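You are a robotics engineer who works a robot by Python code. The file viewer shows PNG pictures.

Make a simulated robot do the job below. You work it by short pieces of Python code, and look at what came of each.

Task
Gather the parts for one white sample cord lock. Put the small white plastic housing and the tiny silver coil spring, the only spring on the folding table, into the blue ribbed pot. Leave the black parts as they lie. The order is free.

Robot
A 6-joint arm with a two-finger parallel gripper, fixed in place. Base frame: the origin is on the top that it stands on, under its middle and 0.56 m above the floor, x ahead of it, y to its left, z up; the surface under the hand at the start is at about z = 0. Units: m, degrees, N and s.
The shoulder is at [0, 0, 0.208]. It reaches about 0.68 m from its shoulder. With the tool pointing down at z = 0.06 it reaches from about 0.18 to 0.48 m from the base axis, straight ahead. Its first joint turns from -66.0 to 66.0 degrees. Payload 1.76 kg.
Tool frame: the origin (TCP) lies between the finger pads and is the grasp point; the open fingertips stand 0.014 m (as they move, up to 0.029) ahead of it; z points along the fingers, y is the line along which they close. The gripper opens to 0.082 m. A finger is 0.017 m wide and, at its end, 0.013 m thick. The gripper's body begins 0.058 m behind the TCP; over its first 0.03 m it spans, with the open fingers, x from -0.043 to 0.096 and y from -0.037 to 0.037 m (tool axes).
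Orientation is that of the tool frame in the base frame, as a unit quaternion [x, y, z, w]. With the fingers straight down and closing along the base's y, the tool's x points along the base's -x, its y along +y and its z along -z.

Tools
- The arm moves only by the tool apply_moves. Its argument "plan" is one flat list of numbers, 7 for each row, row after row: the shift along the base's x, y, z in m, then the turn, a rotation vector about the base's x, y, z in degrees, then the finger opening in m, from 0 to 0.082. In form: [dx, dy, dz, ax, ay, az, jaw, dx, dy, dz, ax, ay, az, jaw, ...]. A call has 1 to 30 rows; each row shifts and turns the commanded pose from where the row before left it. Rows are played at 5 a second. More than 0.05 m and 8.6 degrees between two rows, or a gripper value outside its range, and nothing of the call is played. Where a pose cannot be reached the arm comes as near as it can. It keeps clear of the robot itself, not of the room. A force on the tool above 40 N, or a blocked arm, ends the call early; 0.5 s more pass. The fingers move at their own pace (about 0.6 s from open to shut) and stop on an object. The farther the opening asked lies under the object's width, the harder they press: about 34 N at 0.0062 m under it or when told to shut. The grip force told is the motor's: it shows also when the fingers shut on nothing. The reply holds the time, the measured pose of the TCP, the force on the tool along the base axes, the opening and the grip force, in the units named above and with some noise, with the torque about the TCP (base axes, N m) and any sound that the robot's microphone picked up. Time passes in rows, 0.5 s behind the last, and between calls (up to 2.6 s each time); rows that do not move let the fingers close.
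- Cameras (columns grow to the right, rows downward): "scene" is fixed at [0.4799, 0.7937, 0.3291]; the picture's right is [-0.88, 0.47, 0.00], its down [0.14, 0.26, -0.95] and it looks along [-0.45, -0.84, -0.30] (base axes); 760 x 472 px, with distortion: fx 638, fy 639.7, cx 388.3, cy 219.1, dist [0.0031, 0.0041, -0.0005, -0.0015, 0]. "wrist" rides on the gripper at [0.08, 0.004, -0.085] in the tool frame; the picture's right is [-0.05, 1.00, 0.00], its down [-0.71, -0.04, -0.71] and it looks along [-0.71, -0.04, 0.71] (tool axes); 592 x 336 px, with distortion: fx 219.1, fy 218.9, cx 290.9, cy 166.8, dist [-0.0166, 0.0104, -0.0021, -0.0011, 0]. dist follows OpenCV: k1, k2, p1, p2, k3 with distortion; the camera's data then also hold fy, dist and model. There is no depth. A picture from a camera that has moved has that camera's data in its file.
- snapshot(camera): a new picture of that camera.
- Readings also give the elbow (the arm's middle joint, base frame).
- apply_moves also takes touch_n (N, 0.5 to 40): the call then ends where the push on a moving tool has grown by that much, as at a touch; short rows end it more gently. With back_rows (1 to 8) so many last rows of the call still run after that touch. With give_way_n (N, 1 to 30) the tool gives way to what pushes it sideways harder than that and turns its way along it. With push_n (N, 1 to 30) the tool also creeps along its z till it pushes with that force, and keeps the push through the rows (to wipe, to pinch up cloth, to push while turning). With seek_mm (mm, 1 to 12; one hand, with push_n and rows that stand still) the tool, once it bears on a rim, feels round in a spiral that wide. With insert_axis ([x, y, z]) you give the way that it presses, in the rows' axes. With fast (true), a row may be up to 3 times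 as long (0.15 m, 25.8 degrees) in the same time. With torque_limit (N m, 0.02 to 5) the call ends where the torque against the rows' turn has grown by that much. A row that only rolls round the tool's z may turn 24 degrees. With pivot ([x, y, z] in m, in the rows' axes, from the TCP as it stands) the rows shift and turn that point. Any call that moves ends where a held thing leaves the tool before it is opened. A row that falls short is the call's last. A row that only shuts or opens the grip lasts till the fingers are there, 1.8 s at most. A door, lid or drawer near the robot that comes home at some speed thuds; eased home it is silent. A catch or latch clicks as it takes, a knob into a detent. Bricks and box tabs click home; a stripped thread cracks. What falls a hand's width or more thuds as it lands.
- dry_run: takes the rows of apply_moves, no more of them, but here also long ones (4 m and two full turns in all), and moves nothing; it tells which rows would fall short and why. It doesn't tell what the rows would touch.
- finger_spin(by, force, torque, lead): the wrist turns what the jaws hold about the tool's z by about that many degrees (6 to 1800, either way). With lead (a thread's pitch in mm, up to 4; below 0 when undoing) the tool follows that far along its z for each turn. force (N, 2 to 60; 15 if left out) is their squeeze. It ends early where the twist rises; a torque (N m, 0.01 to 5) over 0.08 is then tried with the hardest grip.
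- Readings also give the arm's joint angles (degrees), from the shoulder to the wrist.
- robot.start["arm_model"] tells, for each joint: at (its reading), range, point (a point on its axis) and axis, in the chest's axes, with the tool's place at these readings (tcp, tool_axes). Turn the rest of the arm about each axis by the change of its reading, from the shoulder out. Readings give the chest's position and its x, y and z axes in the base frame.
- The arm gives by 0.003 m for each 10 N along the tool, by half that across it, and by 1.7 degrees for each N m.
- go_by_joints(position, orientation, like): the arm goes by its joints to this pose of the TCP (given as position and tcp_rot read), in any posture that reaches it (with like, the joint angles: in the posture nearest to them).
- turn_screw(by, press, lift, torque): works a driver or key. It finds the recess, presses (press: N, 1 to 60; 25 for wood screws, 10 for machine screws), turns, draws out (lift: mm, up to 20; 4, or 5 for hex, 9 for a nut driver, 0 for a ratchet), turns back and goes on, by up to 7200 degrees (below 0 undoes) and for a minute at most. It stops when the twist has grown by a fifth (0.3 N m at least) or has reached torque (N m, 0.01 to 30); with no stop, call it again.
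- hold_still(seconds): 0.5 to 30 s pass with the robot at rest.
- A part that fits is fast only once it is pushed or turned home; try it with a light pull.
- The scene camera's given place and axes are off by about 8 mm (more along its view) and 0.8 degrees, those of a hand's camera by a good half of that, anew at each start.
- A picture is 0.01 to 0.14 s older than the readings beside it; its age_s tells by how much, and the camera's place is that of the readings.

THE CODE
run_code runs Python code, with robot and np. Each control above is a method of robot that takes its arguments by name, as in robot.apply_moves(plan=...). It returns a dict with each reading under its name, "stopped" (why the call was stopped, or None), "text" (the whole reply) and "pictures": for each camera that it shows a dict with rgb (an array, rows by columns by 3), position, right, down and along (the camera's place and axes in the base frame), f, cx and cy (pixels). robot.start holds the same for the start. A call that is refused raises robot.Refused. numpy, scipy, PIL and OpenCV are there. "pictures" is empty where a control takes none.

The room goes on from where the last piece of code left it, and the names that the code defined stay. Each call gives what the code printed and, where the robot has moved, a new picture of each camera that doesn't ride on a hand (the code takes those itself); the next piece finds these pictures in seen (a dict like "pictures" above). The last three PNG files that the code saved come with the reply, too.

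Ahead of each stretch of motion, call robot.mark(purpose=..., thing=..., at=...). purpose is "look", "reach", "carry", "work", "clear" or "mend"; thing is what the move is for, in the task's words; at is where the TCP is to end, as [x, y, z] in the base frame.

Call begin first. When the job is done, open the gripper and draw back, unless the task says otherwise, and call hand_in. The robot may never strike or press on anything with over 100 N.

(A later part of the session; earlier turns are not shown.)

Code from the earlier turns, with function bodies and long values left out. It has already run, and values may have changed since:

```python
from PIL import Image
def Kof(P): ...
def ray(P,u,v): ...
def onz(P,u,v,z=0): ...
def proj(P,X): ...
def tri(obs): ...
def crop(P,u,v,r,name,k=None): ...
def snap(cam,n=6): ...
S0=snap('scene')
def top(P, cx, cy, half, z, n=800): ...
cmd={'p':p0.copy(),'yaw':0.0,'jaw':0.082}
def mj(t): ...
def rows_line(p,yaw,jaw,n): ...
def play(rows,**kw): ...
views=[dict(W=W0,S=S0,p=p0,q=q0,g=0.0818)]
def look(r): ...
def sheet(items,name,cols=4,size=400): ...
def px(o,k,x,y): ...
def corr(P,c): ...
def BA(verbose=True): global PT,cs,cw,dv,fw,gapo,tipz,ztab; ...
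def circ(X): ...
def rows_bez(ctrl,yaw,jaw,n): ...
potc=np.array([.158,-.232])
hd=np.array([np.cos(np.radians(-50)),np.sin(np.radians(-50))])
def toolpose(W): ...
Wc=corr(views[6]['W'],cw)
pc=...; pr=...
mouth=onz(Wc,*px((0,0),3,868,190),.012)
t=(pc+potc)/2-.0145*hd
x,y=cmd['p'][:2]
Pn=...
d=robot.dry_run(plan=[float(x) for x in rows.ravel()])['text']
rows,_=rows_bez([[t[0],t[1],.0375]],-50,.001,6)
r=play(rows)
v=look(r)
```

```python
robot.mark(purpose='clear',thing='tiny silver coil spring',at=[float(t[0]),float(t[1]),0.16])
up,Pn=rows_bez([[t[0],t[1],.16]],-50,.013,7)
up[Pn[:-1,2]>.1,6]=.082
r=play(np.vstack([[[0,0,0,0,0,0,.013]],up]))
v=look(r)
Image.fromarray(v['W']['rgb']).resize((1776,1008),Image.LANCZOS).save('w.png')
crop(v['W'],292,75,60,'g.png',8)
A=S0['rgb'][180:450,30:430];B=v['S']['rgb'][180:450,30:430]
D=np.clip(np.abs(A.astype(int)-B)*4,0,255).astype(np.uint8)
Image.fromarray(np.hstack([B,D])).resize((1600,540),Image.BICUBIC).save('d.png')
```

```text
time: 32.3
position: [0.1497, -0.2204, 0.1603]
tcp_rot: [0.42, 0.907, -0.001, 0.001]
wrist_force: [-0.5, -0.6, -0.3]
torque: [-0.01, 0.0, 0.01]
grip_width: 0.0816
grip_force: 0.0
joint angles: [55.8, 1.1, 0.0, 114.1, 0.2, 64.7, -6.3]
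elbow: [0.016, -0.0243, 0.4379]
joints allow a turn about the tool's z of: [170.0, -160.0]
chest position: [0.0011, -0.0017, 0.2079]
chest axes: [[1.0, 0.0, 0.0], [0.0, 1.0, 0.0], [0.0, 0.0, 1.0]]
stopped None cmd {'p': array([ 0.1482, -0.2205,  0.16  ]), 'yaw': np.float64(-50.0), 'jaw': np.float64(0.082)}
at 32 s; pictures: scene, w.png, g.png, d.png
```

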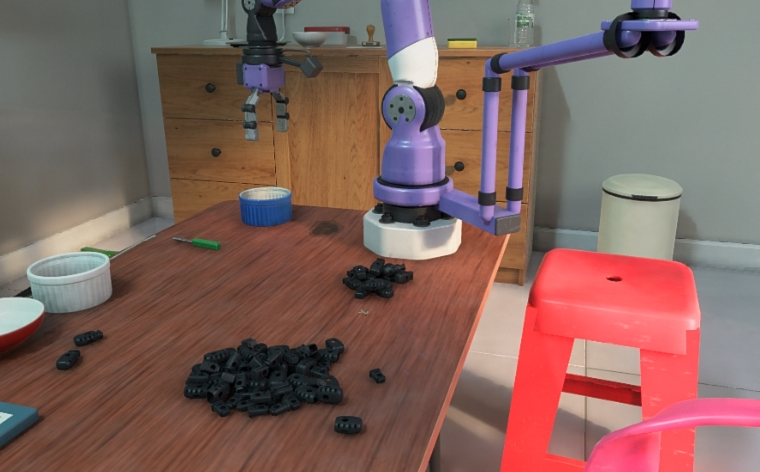

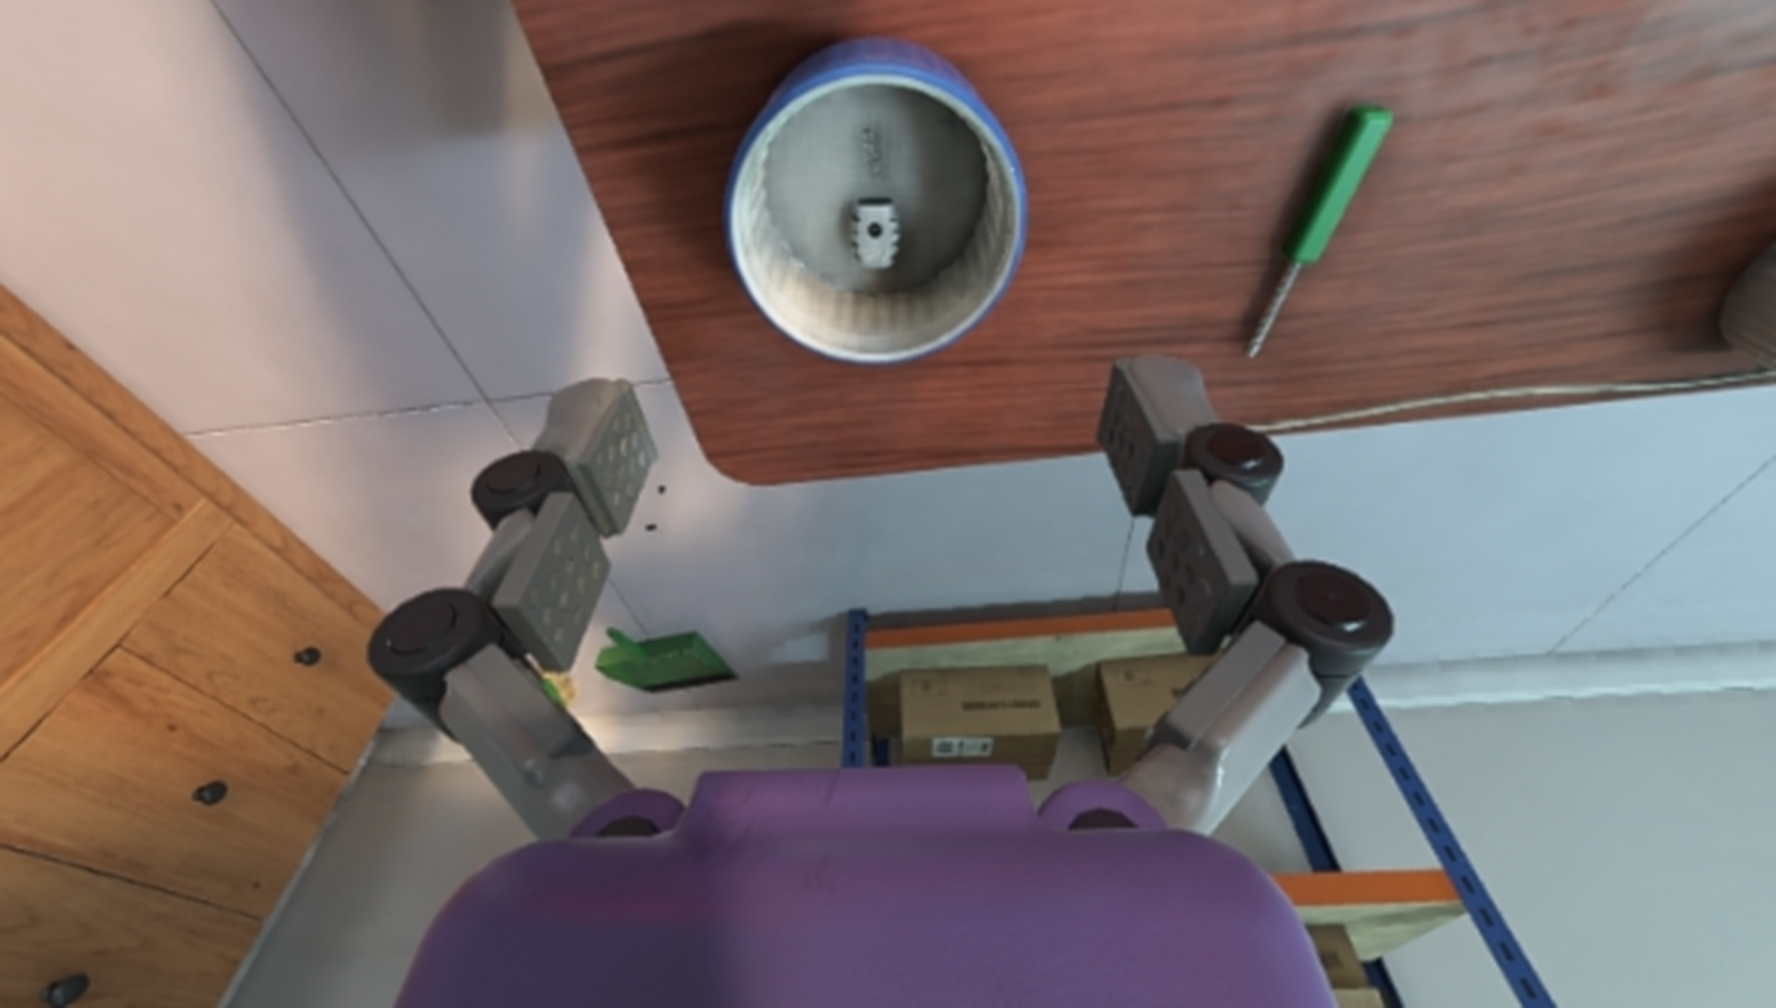

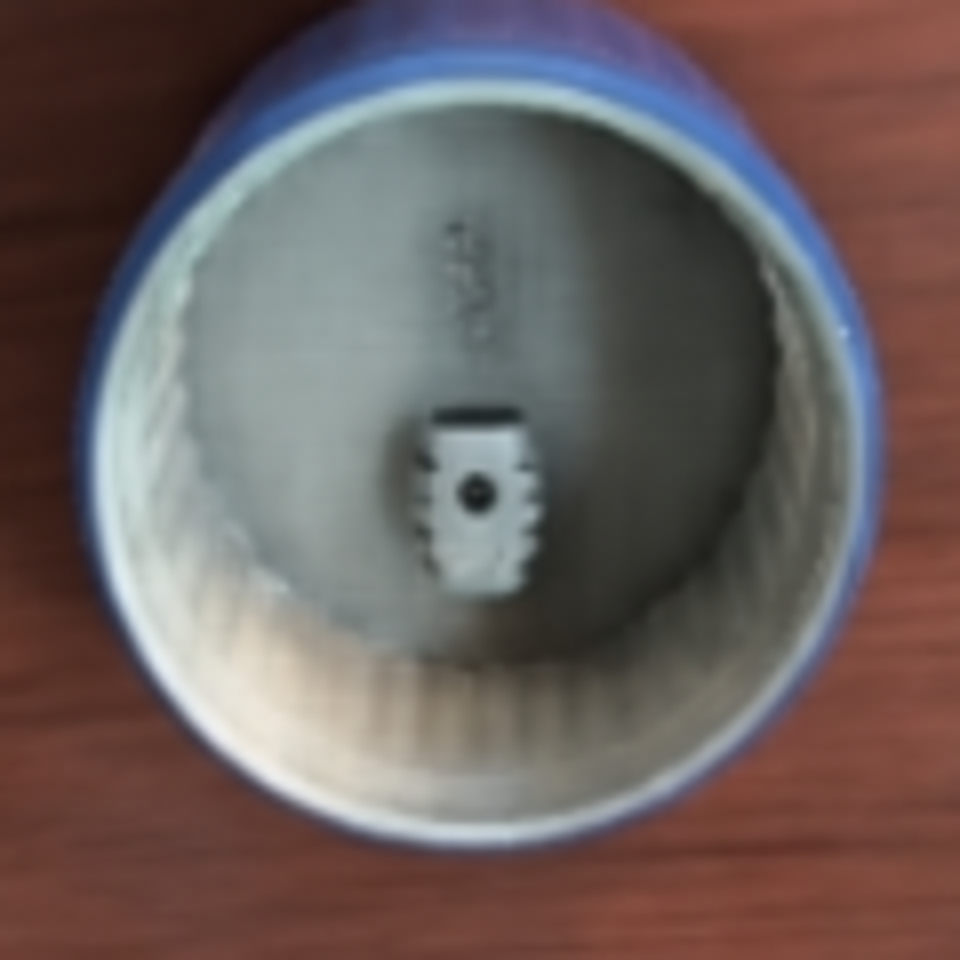

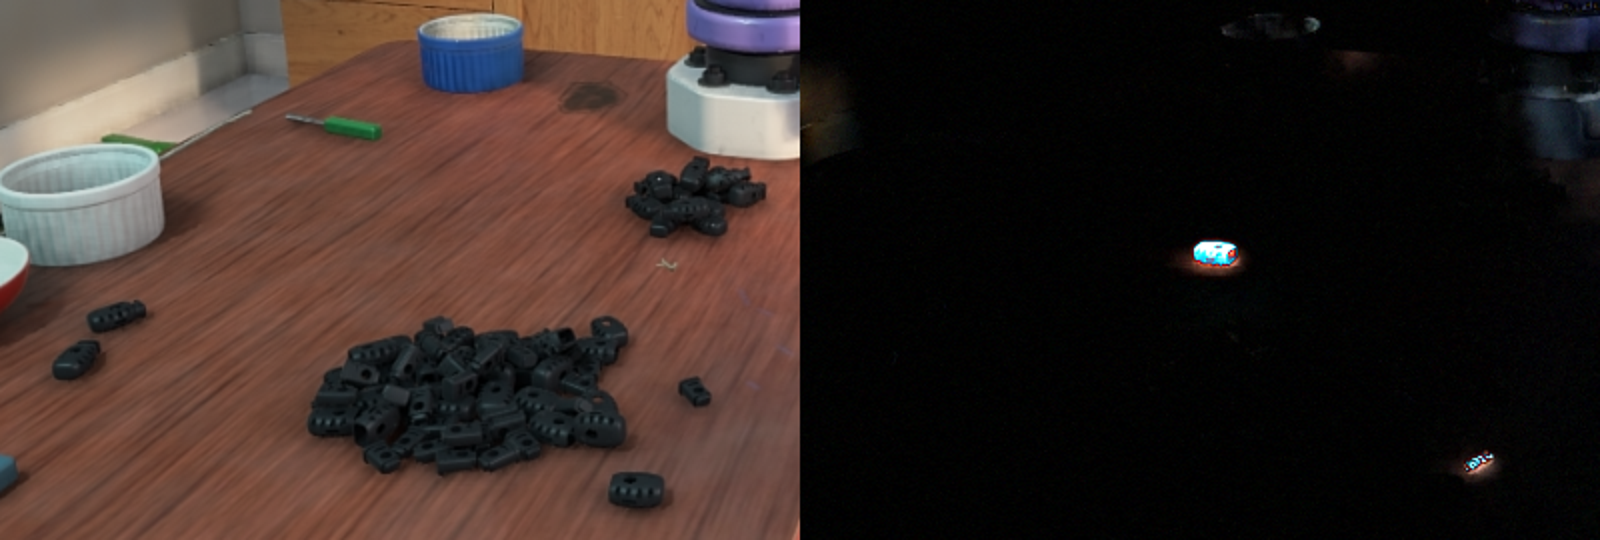

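Request:
hand_in()

```text
Handed in.
```

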